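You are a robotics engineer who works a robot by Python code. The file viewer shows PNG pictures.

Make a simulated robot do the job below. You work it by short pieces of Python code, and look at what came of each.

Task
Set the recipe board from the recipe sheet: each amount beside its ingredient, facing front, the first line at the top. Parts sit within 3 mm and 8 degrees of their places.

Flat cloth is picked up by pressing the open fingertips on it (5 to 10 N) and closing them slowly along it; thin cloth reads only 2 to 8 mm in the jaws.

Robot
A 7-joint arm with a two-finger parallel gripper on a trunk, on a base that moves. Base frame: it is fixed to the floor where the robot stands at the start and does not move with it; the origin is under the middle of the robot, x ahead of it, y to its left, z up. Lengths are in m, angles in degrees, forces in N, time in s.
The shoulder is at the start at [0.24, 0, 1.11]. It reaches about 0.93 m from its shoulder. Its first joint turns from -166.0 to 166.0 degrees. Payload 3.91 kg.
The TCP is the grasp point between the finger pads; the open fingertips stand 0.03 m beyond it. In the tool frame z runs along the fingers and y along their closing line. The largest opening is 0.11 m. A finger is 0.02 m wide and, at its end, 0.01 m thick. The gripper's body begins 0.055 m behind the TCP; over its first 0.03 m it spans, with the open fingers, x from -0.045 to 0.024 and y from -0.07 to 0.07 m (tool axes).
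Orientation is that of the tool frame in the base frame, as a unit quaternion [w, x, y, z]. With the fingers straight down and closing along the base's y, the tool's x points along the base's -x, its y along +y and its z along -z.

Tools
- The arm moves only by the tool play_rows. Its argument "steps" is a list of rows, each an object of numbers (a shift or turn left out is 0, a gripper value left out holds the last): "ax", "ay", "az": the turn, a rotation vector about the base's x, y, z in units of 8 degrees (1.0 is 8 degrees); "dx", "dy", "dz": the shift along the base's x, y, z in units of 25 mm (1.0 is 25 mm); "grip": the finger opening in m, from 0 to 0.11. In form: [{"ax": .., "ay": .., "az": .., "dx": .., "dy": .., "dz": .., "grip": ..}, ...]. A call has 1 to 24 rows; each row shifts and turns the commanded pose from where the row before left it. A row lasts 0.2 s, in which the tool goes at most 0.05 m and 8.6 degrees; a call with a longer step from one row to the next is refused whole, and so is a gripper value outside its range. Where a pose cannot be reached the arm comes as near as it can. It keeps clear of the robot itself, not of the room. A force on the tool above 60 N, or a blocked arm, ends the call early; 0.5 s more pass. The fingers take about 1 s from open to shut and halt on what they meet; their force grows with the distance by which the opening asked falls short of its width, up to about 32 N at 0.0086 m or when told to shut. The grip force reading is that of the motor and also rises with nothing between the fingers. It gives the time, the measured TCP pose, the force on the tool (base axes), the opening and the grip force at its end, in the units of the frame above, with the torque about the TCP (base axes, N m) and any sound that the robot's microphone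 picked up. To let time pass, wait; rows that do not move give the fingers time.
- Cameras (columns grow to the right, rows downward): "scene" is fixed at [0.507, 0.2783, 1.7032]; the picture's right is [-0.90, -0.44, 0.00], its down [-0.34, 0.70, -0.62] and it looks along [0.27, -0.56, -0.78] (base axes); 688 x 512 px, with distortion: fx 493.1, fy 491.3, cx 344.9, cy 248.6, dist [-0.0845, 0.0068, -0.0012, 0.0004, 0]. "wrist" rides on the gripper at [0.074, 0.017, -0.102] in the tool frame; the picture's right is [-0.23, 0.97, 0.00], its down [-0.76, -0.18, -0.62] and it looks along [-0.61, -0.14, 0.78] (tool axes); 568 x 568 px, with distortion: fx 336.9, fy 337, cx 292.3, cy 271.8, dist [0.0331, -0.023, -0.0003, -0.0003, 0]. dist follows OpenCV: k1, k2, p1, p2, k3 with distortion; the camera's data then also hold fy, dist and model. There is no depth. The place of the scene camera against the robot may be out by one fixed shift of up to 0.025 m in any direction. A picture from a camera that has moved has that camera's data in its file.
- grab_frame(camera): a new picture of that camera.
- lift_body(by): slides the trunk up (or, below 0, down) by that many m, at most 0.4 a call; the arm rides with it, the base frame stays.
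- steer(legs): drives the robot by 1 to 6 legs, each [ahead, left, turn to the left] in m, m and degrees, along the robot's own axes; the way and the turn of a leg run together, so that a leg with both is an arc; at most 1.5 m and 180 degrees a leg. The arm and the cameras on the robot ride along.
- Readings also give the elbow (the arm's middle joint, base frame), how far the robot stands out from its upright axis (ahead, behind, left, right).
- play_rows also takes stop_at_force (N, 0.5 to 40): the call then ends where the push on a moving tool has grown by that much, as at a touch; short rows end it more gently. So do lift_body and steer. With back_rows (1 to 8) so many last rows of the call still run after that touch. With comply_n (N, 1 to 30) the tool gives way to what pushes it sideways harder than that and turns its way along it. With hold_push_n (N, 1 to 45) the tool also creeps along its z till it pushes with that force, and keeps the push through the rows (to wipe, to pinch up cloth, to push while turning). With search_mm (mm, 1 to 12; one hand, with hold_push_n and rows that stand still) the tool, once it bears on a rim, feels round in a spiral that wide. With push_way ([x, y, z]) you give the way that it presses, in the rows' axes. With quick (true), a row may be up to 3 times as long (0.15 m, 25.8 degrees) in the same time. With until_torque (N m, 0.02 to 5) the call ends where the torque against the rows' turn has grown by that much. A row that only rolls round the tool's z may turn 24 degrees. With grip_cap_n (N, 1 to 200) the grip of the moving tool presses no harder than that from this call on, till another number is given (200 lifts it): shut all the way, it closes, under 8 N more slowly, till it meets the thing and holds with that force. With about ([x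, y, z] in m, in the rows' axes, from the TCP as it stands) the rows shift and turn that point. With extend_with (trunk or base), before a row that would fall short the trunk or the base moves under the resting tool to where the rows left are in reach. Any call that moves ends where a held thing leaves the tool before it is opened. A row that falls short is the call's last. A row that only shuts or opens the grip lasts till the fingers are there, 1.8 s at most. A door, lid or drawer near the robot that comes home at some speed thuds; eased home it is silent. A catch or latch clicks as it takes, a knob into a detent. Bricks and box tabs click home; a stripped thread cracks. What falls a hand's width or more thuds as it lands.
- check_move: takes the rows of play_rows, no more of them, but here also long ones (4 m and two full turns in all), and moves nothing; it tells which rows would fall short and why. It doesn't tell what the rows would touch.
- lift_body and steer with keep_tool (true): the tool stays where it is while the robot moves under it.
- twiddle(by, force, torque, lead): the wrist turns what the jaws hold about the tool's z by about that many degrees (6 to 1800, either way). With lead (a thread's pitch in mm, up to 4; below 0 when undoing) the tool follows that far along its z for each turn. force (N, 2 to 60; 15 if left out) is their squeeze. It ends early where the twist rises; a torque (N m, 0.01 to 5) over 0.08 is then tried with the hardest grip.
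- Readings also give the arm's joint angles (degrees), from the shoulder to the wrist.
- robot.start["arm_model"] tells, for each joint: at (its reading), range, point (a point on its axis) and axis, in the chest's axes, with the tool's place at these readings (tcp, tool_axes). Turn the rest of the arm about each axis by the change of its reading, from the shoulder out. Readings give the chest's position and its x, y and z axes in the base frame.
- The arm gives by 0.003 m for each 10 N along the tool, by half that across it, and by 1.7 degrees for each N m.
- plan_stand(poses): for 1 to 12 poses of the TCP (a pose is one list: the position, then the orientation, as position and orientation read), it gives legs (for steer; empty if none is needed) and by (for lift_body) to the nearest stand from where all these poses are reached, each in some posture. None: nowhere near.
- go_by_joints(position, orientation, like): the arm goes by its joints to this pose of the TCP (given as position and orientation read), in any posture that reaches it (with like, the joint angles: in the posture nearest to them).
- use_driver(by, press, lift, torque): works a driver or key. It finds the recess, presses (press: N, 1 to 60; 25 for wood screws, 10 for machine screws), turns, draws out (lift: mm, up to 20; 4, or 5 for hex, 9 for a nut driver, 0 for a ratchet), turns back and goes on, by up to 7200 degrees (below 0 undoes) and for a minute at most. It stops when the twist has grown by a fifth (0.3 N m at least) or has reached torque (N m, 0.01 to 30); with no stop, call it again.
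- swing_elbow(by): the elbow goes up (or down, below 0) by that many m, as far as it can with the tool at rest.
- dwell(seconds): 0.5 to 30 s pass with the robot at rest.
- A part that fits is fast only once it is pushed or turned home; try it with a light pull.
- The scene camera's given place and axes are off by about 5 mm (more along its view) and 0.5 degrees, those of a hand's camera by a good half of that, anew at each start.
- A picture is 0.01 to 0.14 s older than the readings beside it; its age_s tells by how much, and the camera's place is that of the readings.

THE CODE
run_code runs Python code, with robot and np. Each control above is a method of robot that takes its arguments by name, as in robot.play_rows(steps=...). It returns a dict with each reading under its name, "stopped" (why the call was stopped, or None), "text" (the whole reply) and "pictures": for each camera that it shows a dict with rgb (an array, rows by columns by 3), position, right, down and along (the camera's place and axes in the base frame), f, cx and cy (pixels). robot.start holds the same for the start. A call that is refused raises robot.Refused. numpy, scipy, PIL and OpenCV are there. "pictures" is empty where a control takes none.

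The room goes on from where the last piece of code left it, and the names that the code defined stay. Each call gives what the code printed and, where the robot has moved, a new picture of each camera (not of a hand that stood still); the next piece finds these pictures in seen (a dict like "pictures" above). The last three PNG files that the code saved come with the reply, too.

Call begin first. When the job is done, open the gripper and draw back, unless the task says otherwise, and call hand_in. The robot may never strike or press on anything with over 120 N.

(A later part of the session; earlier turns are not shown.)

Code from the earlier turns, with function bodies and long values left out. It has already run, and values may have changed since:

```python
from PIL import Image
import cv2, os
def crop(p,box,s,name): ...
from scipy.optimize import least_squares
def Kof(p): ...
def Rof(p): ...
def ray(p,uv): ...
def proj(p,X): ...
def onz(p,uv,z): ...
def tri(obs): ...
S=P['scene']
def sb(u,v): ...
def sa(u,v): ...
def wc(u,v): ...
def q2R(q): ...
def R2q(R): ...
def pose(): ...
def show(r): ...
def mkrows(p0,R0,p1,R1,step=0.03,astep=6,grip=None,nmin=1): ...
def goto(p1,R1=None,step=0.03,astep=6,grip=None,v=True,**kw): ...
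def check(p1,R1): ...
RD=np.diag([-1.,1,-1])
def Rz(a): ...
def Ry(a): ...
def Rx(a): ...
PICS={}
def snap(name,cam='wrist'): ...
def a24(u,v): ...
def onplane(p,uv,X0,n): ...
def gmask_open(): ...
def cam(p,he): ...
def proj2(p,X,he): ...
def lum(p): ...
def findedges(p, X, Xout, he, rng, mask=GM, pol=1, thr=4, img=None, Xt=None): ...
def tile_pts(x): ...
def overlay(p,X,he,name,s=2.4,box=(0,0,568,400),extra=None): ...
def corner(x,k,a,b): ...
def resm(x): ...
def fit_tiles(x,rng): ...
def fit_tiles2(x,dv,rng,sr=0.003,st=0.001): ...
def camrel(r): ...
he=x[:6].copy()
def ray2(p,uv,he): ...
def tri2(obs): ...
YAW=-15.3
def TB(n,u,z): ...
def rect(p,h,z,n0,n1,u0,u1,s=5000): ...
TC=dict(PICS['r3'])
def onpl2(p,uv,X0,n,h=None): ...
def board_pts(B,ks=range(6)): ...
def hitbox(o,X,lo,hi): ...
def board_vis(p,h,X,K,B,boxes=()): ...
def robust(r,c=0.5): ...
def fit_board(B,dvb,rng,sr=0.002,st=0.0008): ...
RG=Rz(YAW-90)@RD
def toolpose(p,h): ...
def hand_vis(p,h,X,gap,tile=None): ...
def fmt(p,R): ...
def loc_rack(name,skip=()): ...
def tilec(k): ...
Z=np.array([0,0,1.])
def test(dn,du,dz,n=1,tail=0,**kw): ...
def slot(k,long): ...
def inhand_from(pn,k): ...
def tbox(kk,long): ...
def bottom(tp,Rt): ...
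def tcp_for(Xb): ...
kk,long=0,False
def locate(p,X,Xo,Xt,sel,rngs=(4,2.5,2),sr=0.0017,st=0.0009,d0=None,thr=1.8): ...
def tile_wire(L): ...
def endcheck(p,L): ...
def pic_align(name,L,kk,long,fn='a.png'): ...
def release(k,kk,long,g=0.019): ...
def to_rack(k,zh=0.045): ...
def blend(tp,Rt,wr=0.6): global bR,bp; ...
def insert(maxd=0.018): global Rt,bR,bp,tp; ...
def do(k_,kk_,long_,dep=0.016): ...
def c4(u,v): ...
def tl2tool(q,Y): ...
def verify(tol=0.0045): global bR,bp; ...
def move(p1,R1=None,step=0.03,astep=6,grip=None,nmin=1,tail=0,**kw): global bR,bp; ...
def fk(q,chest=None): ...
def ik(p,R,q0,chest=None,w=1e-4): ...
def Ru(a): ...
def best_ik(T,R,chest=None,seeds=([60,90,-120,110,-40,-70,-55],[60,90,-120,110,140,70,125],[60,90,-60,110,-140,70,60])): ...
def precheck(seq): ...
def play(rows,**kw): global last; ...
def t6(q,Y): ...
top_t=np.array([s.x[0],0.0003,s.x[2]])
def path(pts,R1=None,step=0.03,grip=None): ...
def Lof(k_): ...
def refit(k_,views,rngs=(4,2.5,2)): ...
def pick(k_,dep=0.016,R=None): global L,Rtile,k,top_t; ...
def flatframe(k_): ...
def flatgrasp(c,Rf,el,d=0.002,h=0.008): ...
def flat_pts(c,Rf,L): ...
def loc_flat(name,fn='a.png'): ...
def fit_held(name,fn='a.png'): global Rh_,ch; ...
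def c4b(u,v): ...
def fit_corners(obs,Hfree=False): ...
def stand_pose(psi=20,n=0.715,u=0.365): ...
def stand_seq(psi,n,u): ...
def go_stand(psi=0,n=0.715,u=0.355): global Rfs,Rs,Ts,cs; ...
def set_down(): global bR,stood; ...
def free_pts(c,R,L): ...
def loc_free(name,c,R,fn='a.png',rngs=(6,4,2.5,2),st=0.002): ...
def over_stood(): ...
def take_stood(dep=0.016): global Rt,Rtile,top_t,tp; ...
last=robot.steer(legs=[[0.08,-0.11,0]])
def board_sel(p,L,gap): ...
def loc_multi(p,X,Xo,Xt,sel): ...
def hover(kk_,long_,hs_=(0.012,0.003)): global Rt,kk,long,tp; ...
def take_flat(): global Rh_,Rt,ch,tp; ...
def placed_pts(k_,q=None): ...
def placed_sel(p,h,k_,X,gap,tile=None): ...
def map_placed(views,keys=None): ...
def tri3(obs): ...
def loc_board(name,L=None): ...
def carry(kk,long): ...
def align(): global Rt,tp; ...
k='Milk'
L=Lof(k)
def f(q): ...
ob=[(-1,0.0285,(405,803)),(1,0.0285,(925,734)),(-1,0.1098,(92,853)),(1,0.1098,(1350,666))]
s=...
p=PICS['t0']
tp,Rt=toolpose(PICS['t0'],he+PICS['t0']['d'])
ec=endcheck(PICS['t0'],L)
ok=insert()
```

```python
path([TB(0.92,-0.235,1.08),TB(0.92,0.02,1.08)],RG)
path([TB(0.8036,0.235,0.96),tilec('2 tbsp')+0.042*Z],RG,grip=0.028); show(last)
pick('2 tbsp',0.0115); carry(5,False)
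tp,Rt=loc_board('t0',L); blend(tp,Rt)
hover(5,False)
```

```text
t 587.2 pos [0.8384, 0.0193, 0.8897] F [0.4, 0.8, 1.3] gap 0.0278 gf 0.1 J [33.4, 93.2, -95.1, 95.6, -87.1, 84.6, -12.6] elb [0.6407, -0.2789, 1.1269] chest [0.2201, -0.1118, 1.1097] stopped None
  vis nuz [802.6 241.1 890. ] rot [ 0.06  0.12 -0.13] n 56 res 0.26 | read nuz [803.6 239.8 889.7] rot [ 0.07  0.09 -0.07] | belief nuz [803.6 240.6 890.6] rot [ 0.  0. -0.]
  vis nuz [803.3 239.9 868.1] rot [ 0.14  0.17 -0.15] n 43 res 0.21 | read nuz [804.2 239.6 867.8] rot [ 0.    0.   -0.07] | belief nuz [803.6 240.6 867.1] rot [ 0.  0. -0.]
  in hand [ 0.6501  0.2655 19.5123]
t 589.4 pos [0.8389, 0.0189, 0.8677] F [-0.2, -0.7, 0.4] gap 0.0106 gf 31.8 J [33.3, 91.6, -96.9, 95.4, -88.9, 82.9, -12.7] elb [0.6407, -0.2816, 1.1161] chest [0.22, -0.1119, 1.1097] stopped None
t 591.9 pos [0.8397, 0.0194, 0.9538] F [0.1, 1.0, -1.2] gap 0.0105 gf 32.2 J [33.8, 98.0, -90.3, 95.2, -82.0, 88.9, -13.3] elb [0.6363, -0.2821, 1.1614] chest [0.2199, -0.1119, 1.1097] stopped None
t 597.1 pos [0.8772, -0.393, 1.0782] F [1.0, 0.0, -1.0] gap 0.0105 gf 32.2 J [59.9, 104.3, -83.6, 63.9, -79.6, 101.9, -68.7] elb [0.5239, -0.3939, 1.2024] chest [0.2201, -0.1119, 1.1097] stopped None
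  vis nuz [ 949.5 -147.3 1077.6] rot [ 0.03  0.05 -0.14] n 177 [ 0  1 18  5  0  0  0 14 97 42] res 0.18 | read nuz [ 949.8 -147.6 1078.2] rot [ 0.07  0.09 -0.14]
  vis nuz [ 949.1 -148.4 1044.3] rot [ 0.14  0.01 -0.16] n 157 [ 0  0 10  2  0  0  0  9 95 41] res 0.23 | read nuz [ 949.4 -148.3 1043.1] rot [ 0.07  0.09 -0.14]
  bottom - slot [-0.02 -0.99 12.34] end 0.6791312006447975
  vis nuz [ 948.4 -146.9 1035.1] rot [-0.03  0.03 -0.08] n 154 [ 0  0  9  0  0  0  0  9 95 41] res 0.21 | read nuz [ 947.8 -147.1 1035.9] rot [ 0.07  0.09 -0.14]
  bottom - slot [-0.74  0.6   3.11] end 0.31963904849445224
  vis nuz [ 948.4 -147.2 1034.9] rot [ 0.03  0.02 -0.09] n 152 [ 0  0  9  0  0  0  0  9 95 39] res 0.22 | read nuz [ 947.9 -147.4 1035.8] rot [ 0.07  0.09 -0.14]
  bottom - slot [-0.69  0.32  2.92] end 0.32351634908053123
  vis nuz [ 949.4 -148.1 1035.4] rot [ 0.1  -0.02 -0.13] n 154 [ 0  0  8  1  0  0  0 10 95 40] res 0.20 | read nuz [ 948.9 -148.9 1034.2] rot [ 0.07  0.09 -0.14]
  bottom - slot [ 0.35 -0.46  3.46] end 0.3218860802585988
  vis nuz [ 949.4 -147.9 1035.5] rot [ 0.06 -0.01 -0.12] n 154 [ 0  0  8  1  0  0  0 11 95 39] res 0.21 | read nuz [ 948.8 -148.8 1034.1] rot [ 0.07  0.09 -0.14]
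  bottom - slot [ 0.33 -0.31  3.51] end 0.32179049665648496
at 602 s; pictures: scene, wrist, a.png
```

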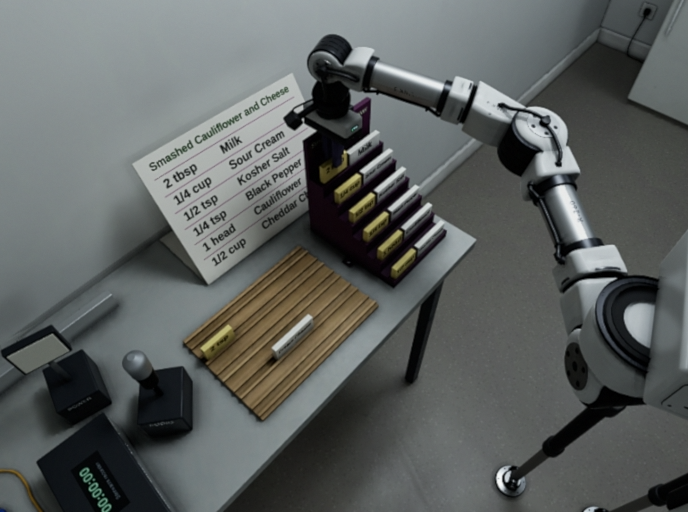

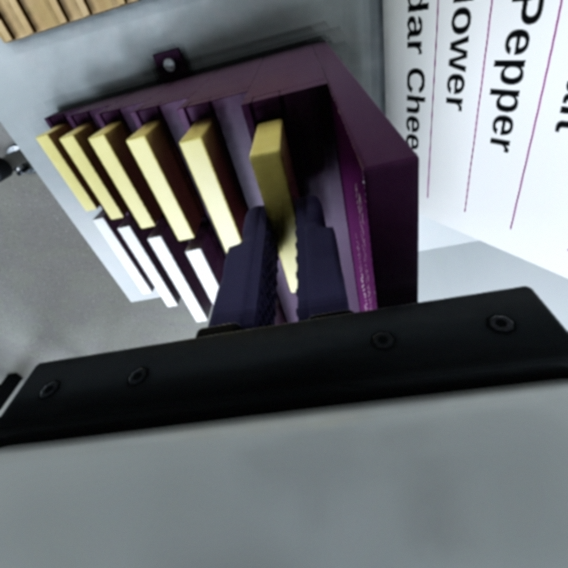

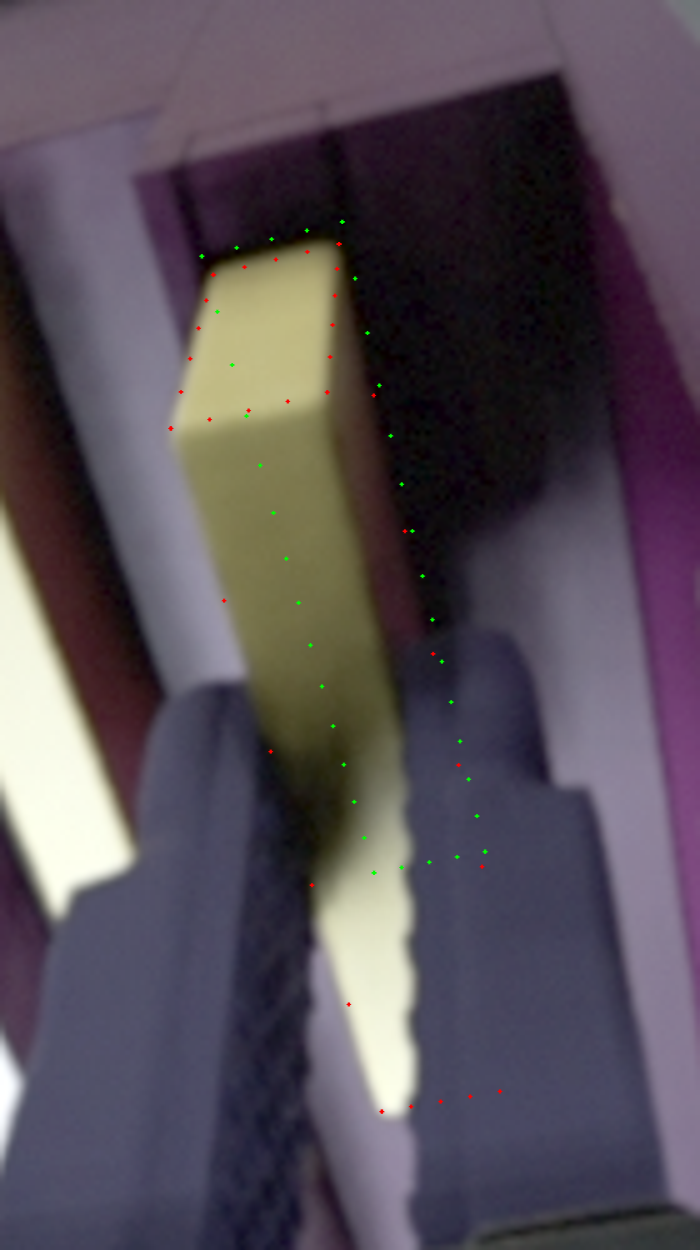

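```python
ok=insert(); print('SEATED',ok)
assert ok
release(k,kk,long,0.017)
views=[]
for i,T in enumerate([TB(0.92,-0.14,1.08),TB(0.89,-0.23,1.08),TB(0.82,-0.21,1.04),TB(0.82,-0.12,1.04),TB(0.87,-0.09,1.10)]):
    path([T],RG,grip=0.05 if i==0 else 0.11); loc_board('fin%d'%i); views.append('fin%d'%i)
map_placed(views)
Rv=Rz(YAW-13)@Ry(-32)@RD
seq=[(TB(0.74,-0.12,1.12),Rz(YAW-40)@RD),(TB(0.70,-0.19,1.10),Rv)]
precheck(seq)
for q,R in seq: move(q,R)
show(last); p=snap('front')
im=Image.fromarray(p['rgb']).crop((60,0,500,360)).rotate(180).resize((1320,1080),Image.BICUBIC); im.save('a.png')
```

```text
STOPPED stopped in row 19: the force on the tool changed by as much as was ask
  F [0.6, -0.3, 0.0] [0.01, 0.0, 0.01]
  vis nuz [ 949.2 -147.7 1021.8] rot [ 0.01 -0.03 -0.07] n 147 [ 0  0  7  0  0  0  0  9 95 36] res 0.26 | read nuz [ 948.7 -148.3 1022.2] rot [ 0.07  0.09 -0.14]
  seated? bottom - slot [  0.1209  -0.2025 -10.2241]
SEATED True
t 606.6 pos [0.8757, -0.3934, 1.0222] F [0.5, 0.3, 0.2] gap 0.0169 gf 0.1 J [61.9, 100.0, -85.8, 68.7, -81.9, 97.1, -66.9] elb [0.5148, -0.4071, 1.1765] chest [0.22, -0.1118, 1.1097] stopped None
  vis nuz [ 920.2 -139.8 1079.7] rot [ 0.03 -0.08  0.41] n 224 [ 0 17 48  0  0  0  0 18 93 48] res 0.17 | read nuz [ 921.4 -140.  1078.5] rot [ 0.09 -0.07  0.35]
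  vis nuz [ 890.2 -230.1 1079.6] rot [ 0.14 -0.15  0.41] n 202 [  9  10  38   0   0   0   0   0 100  45] res 0.16 | read nuz [ 888.9 -230.4 1080.9] rot [ 0.02 -0.16  0.35]
  vis nuz [ 820.8 -210.1 1039.5] rot [-0.06 -0.19  0.35] n 229 [28 20 45  0  0  0  0  0 94 42] res 0.25 | read nuz [ 820.1 -210.1 1039.4] rot [-0.05 -0.25  0.44]
  vis nuz [ 820.3 -120.5 1040.6] rot [-0.05 -0.15  0.35] n 269 [32 24 54  0  0  0  0 24 91 44] res 0.19 | read nuz [ 820.  -121.4 1041.2] rot [ 0.02 -0.16  0.44]
  vis nuz [ 870.8  -89.7 1100.5] rot [0.1  0.02 0.33] n 303 [ 14  31  64   0   0   0   0  31 112  51] res 0.17 | read nuz [ 870.8  -89.5 1100.2] rot [0.07 0.09 0.35]
1/2 cup         dn,du,dz mm [-0.22 -0.21  0.44] yaw 0.34 139 0.42
Cheddar Cheese  dn,du,dz mm [ 0.13 -0.16  0.67] yaw -0.12 126 0.23
Cauliflower     dn,du,dz mm [0.14 0.2  1.28] yaw -0.08 129 0.26
1 head          dn,du,dz mm [ 0.14 -0.25  1.5 ] yaw 0.20 133 0.19
1/4 tsp         dn,du,dz mm [0.14 0.42 1.6 ] yaw 0.22 127 0.2
Black Pepper    dn,du,dz mm [-0.14  0.27  1.31] yaw 0.07 116 0.29
1/2 tsp         dn,du,dz mm [-0.53 -0.01  1.02] yaw 0.15 120 0.29
Kosher Salt     dn,du,dz mm [-0.02 -0.16  0.66] yaw 0.16 126 0.31
Sour Cream      dn,du,dz mm [ 0.28 -0.14  0.83] yaw 0.04 80 0.36
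1/4 cup         dn,du,dz mm [-0.05 -0.21  1.15] yaw 0.00 96 0.36
Milk            dn,du,dz mm [-0.22 -0.12  0.93] yaw 0.08 43 0.36
2 tbsp          dn,du,dz mm [-0.31  0.01  1.63] yaw 0.04 39 0.15
t 618.1 pos [0.6247, -0.3673, 1.1002] F [0.2, 0.7, -0.9] gap 0.11 gf 0.1 J [111.0, 94.0, -59.9, 135.7, -91.3, 89.3, -126.4] elb [0.2175, -0.4574, 1.1508] chest [0.2195, -0.1108, 1.1098] stopped None
at 618 s; pictures: scene, wrist, a.png
```

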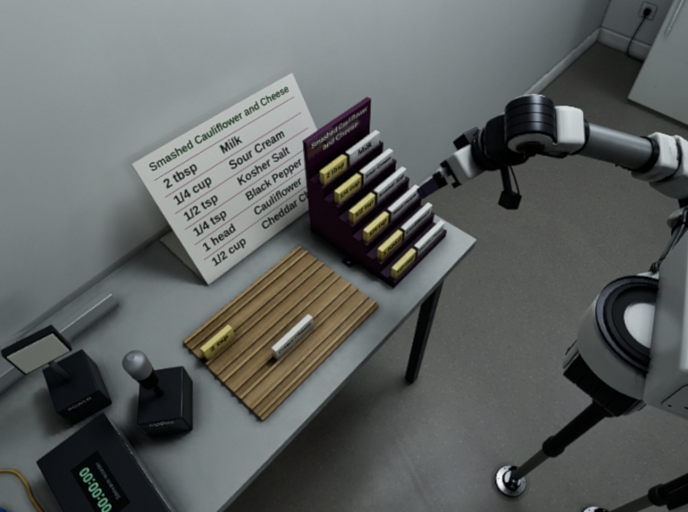

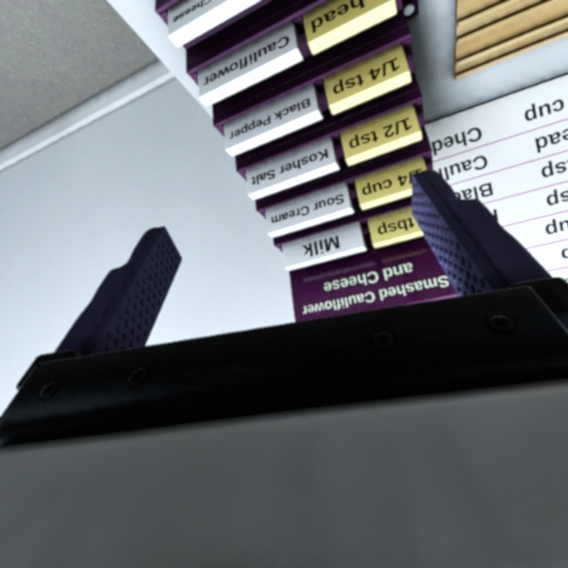

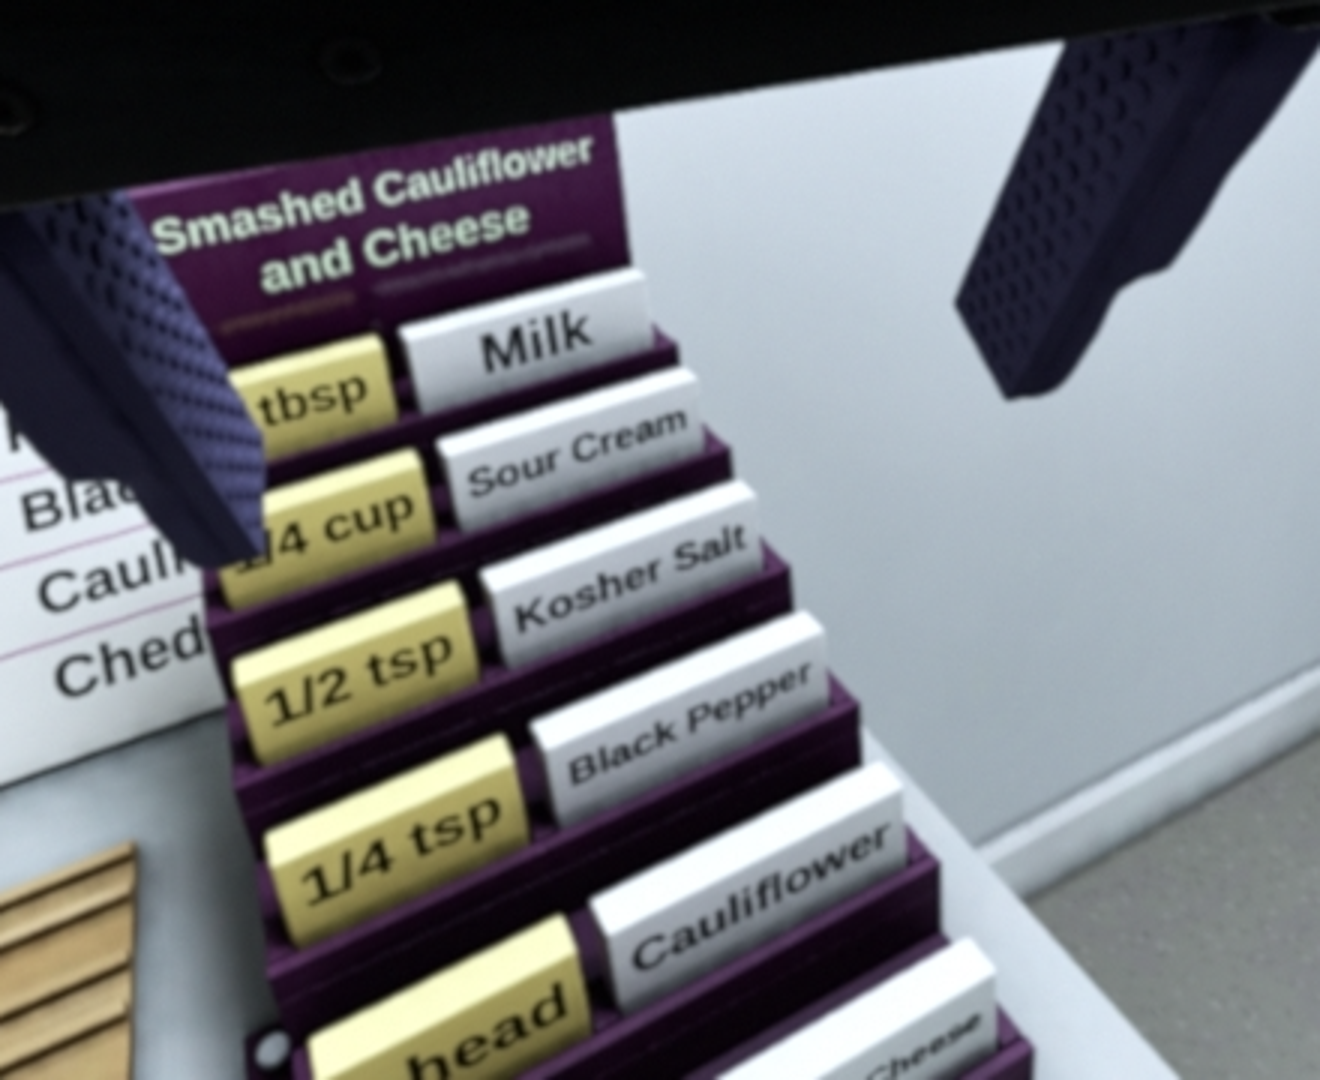

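```python
Rv=Rz(YAW+10)@Ry(-17)@RD
seq=[(TB(0.66,-0.17,1.10),Rv)]
precheck(seq)
for q,R in seq: move(q,R)
show(last); p=snap('front2')
Image.fromarray(p['rgb']).crop((80,0,480,340)).rotate(180).resize((1200,1020),Image.BICUBIC).save('a.png')
path([TB(0.58,0.10,1.17)],Rz(YAW)@RD); last=robot.dwell(seconds=2); show(last)
p=snap('end','scene')
Image.fromarray(np.vstack([cv2.resize(a[60:512,0:480],None,fx=1.5,fy=1.5,interpolation=cv2.INTER_CUBIC) for a in(S['rgb'],p['rgb'])])).save('b.png')
```

```text
t 619.4 pos [0.5918, -0.338, 1.0985] F [-0.8, -0.4, 0.6] gap 0.11 gf 0.1 J [109.5, 93.2, -57.1, 131.6, -73.3, 97.3, -149.4] elb [0.2294, -0.4573, 1.1478] chest [0.2195, -0.1108, 1.1098] stopped None
t 623.9 pos [0.585, -0.0552, 1.1687] F [0.3, 0.0, 0.0] gap 0.11 gf 0.1 J [67.3, 116.8, -51.3, 128.3, -45.1, 98.8, -90.9] elb [0.4648, -0.3875, 1.2925] chest [0.2197, -0.1121, 1.1097] stopped None
at 624 s; pictures: scene, wrist, a.png, b.png
```

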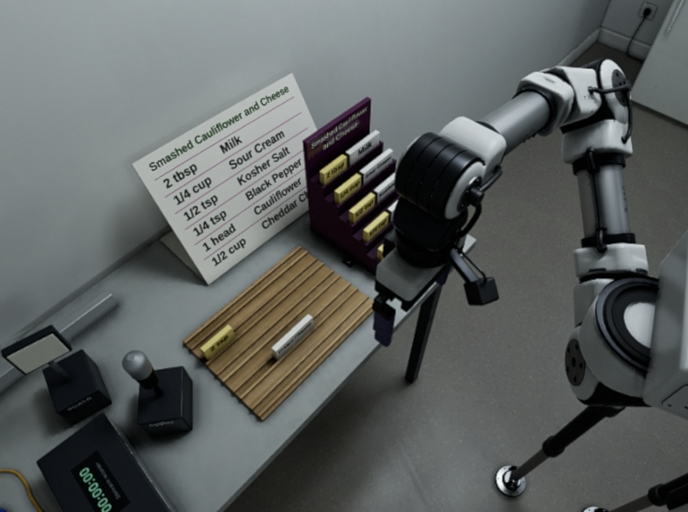

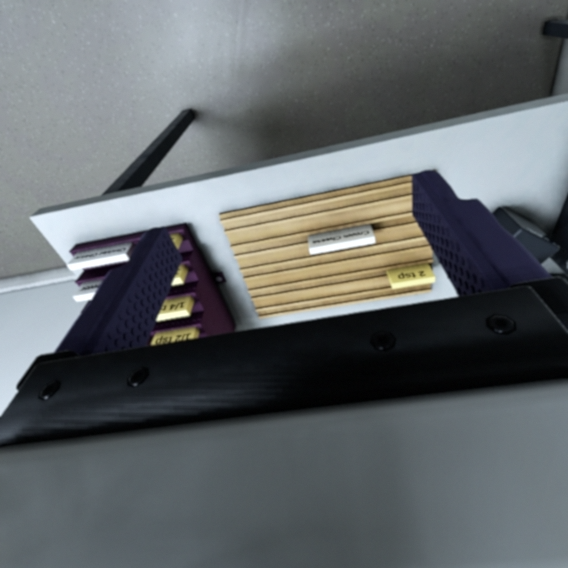

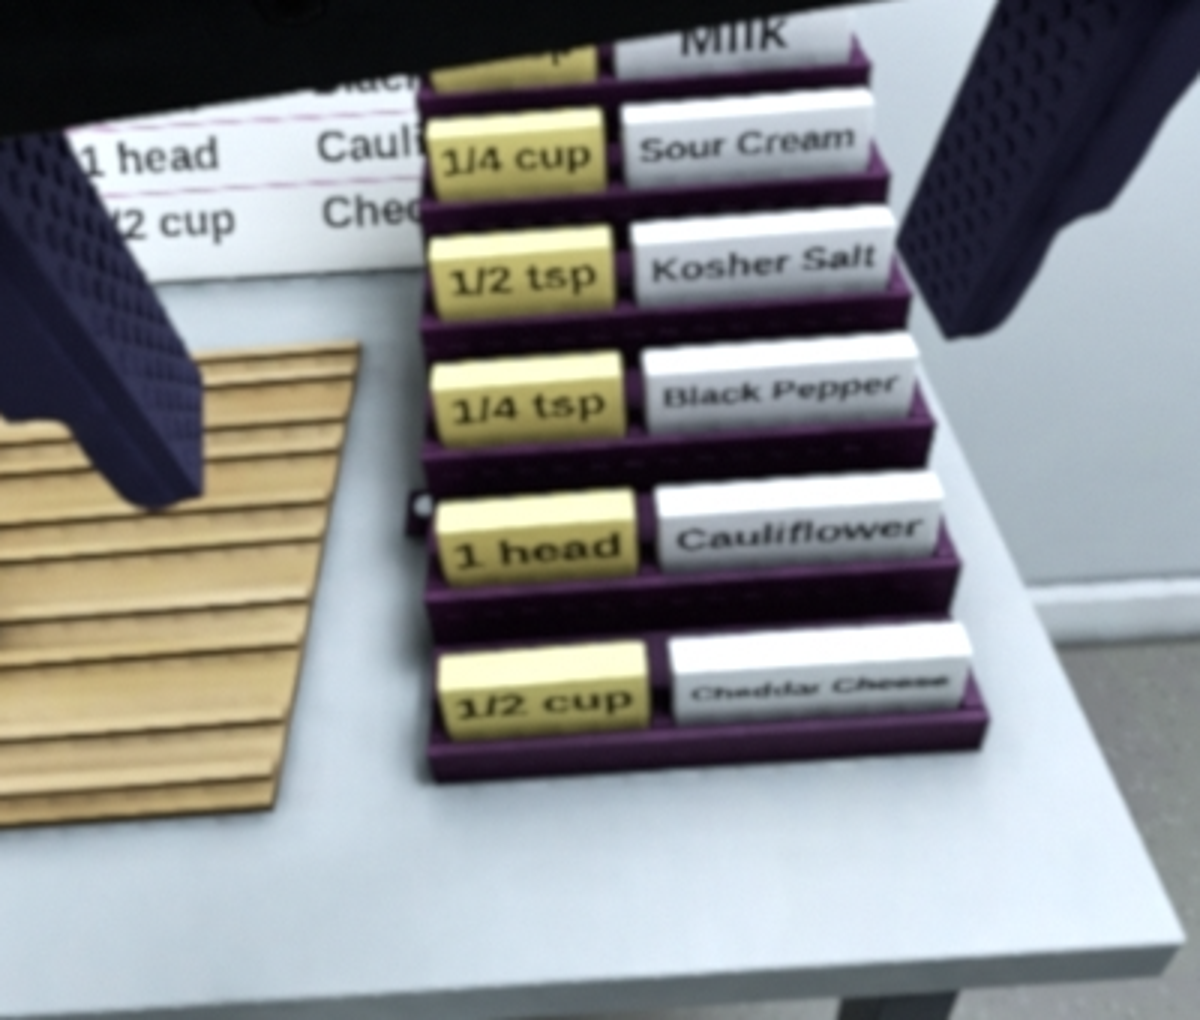

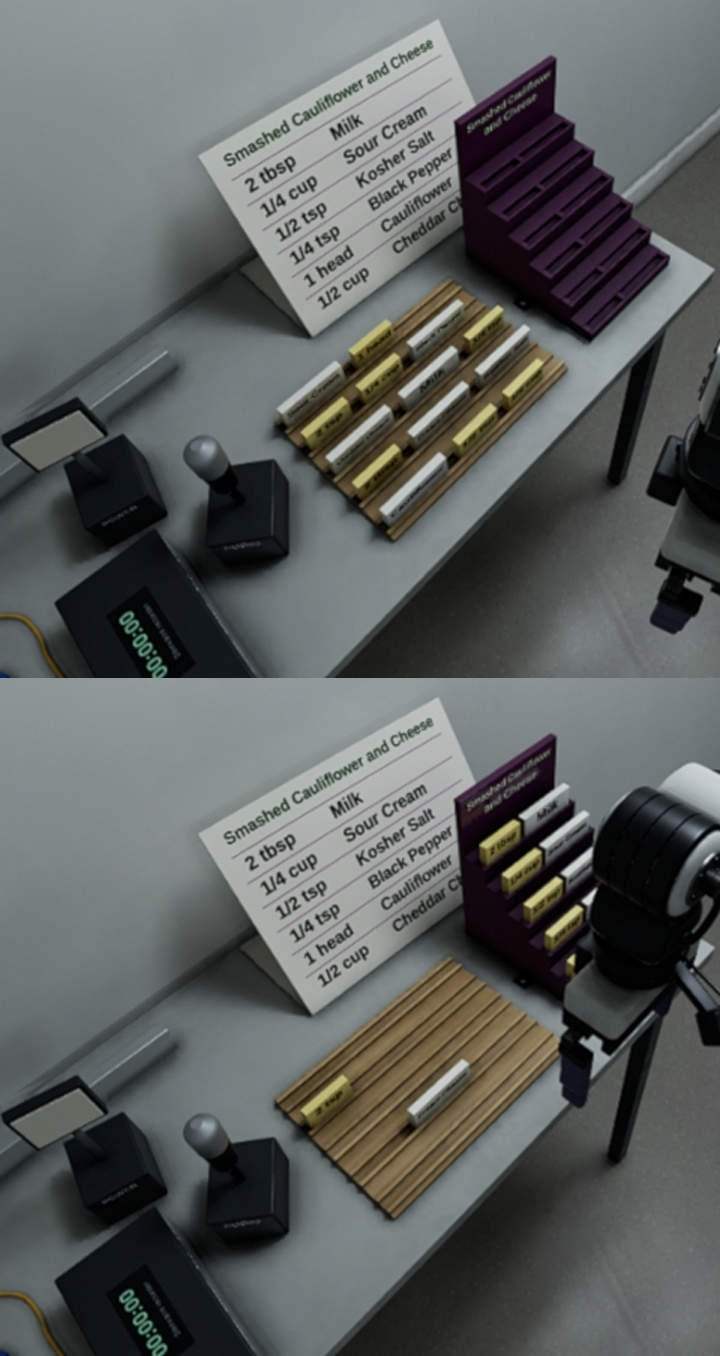

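Request:
hand_in()

```text
Handed in.
```

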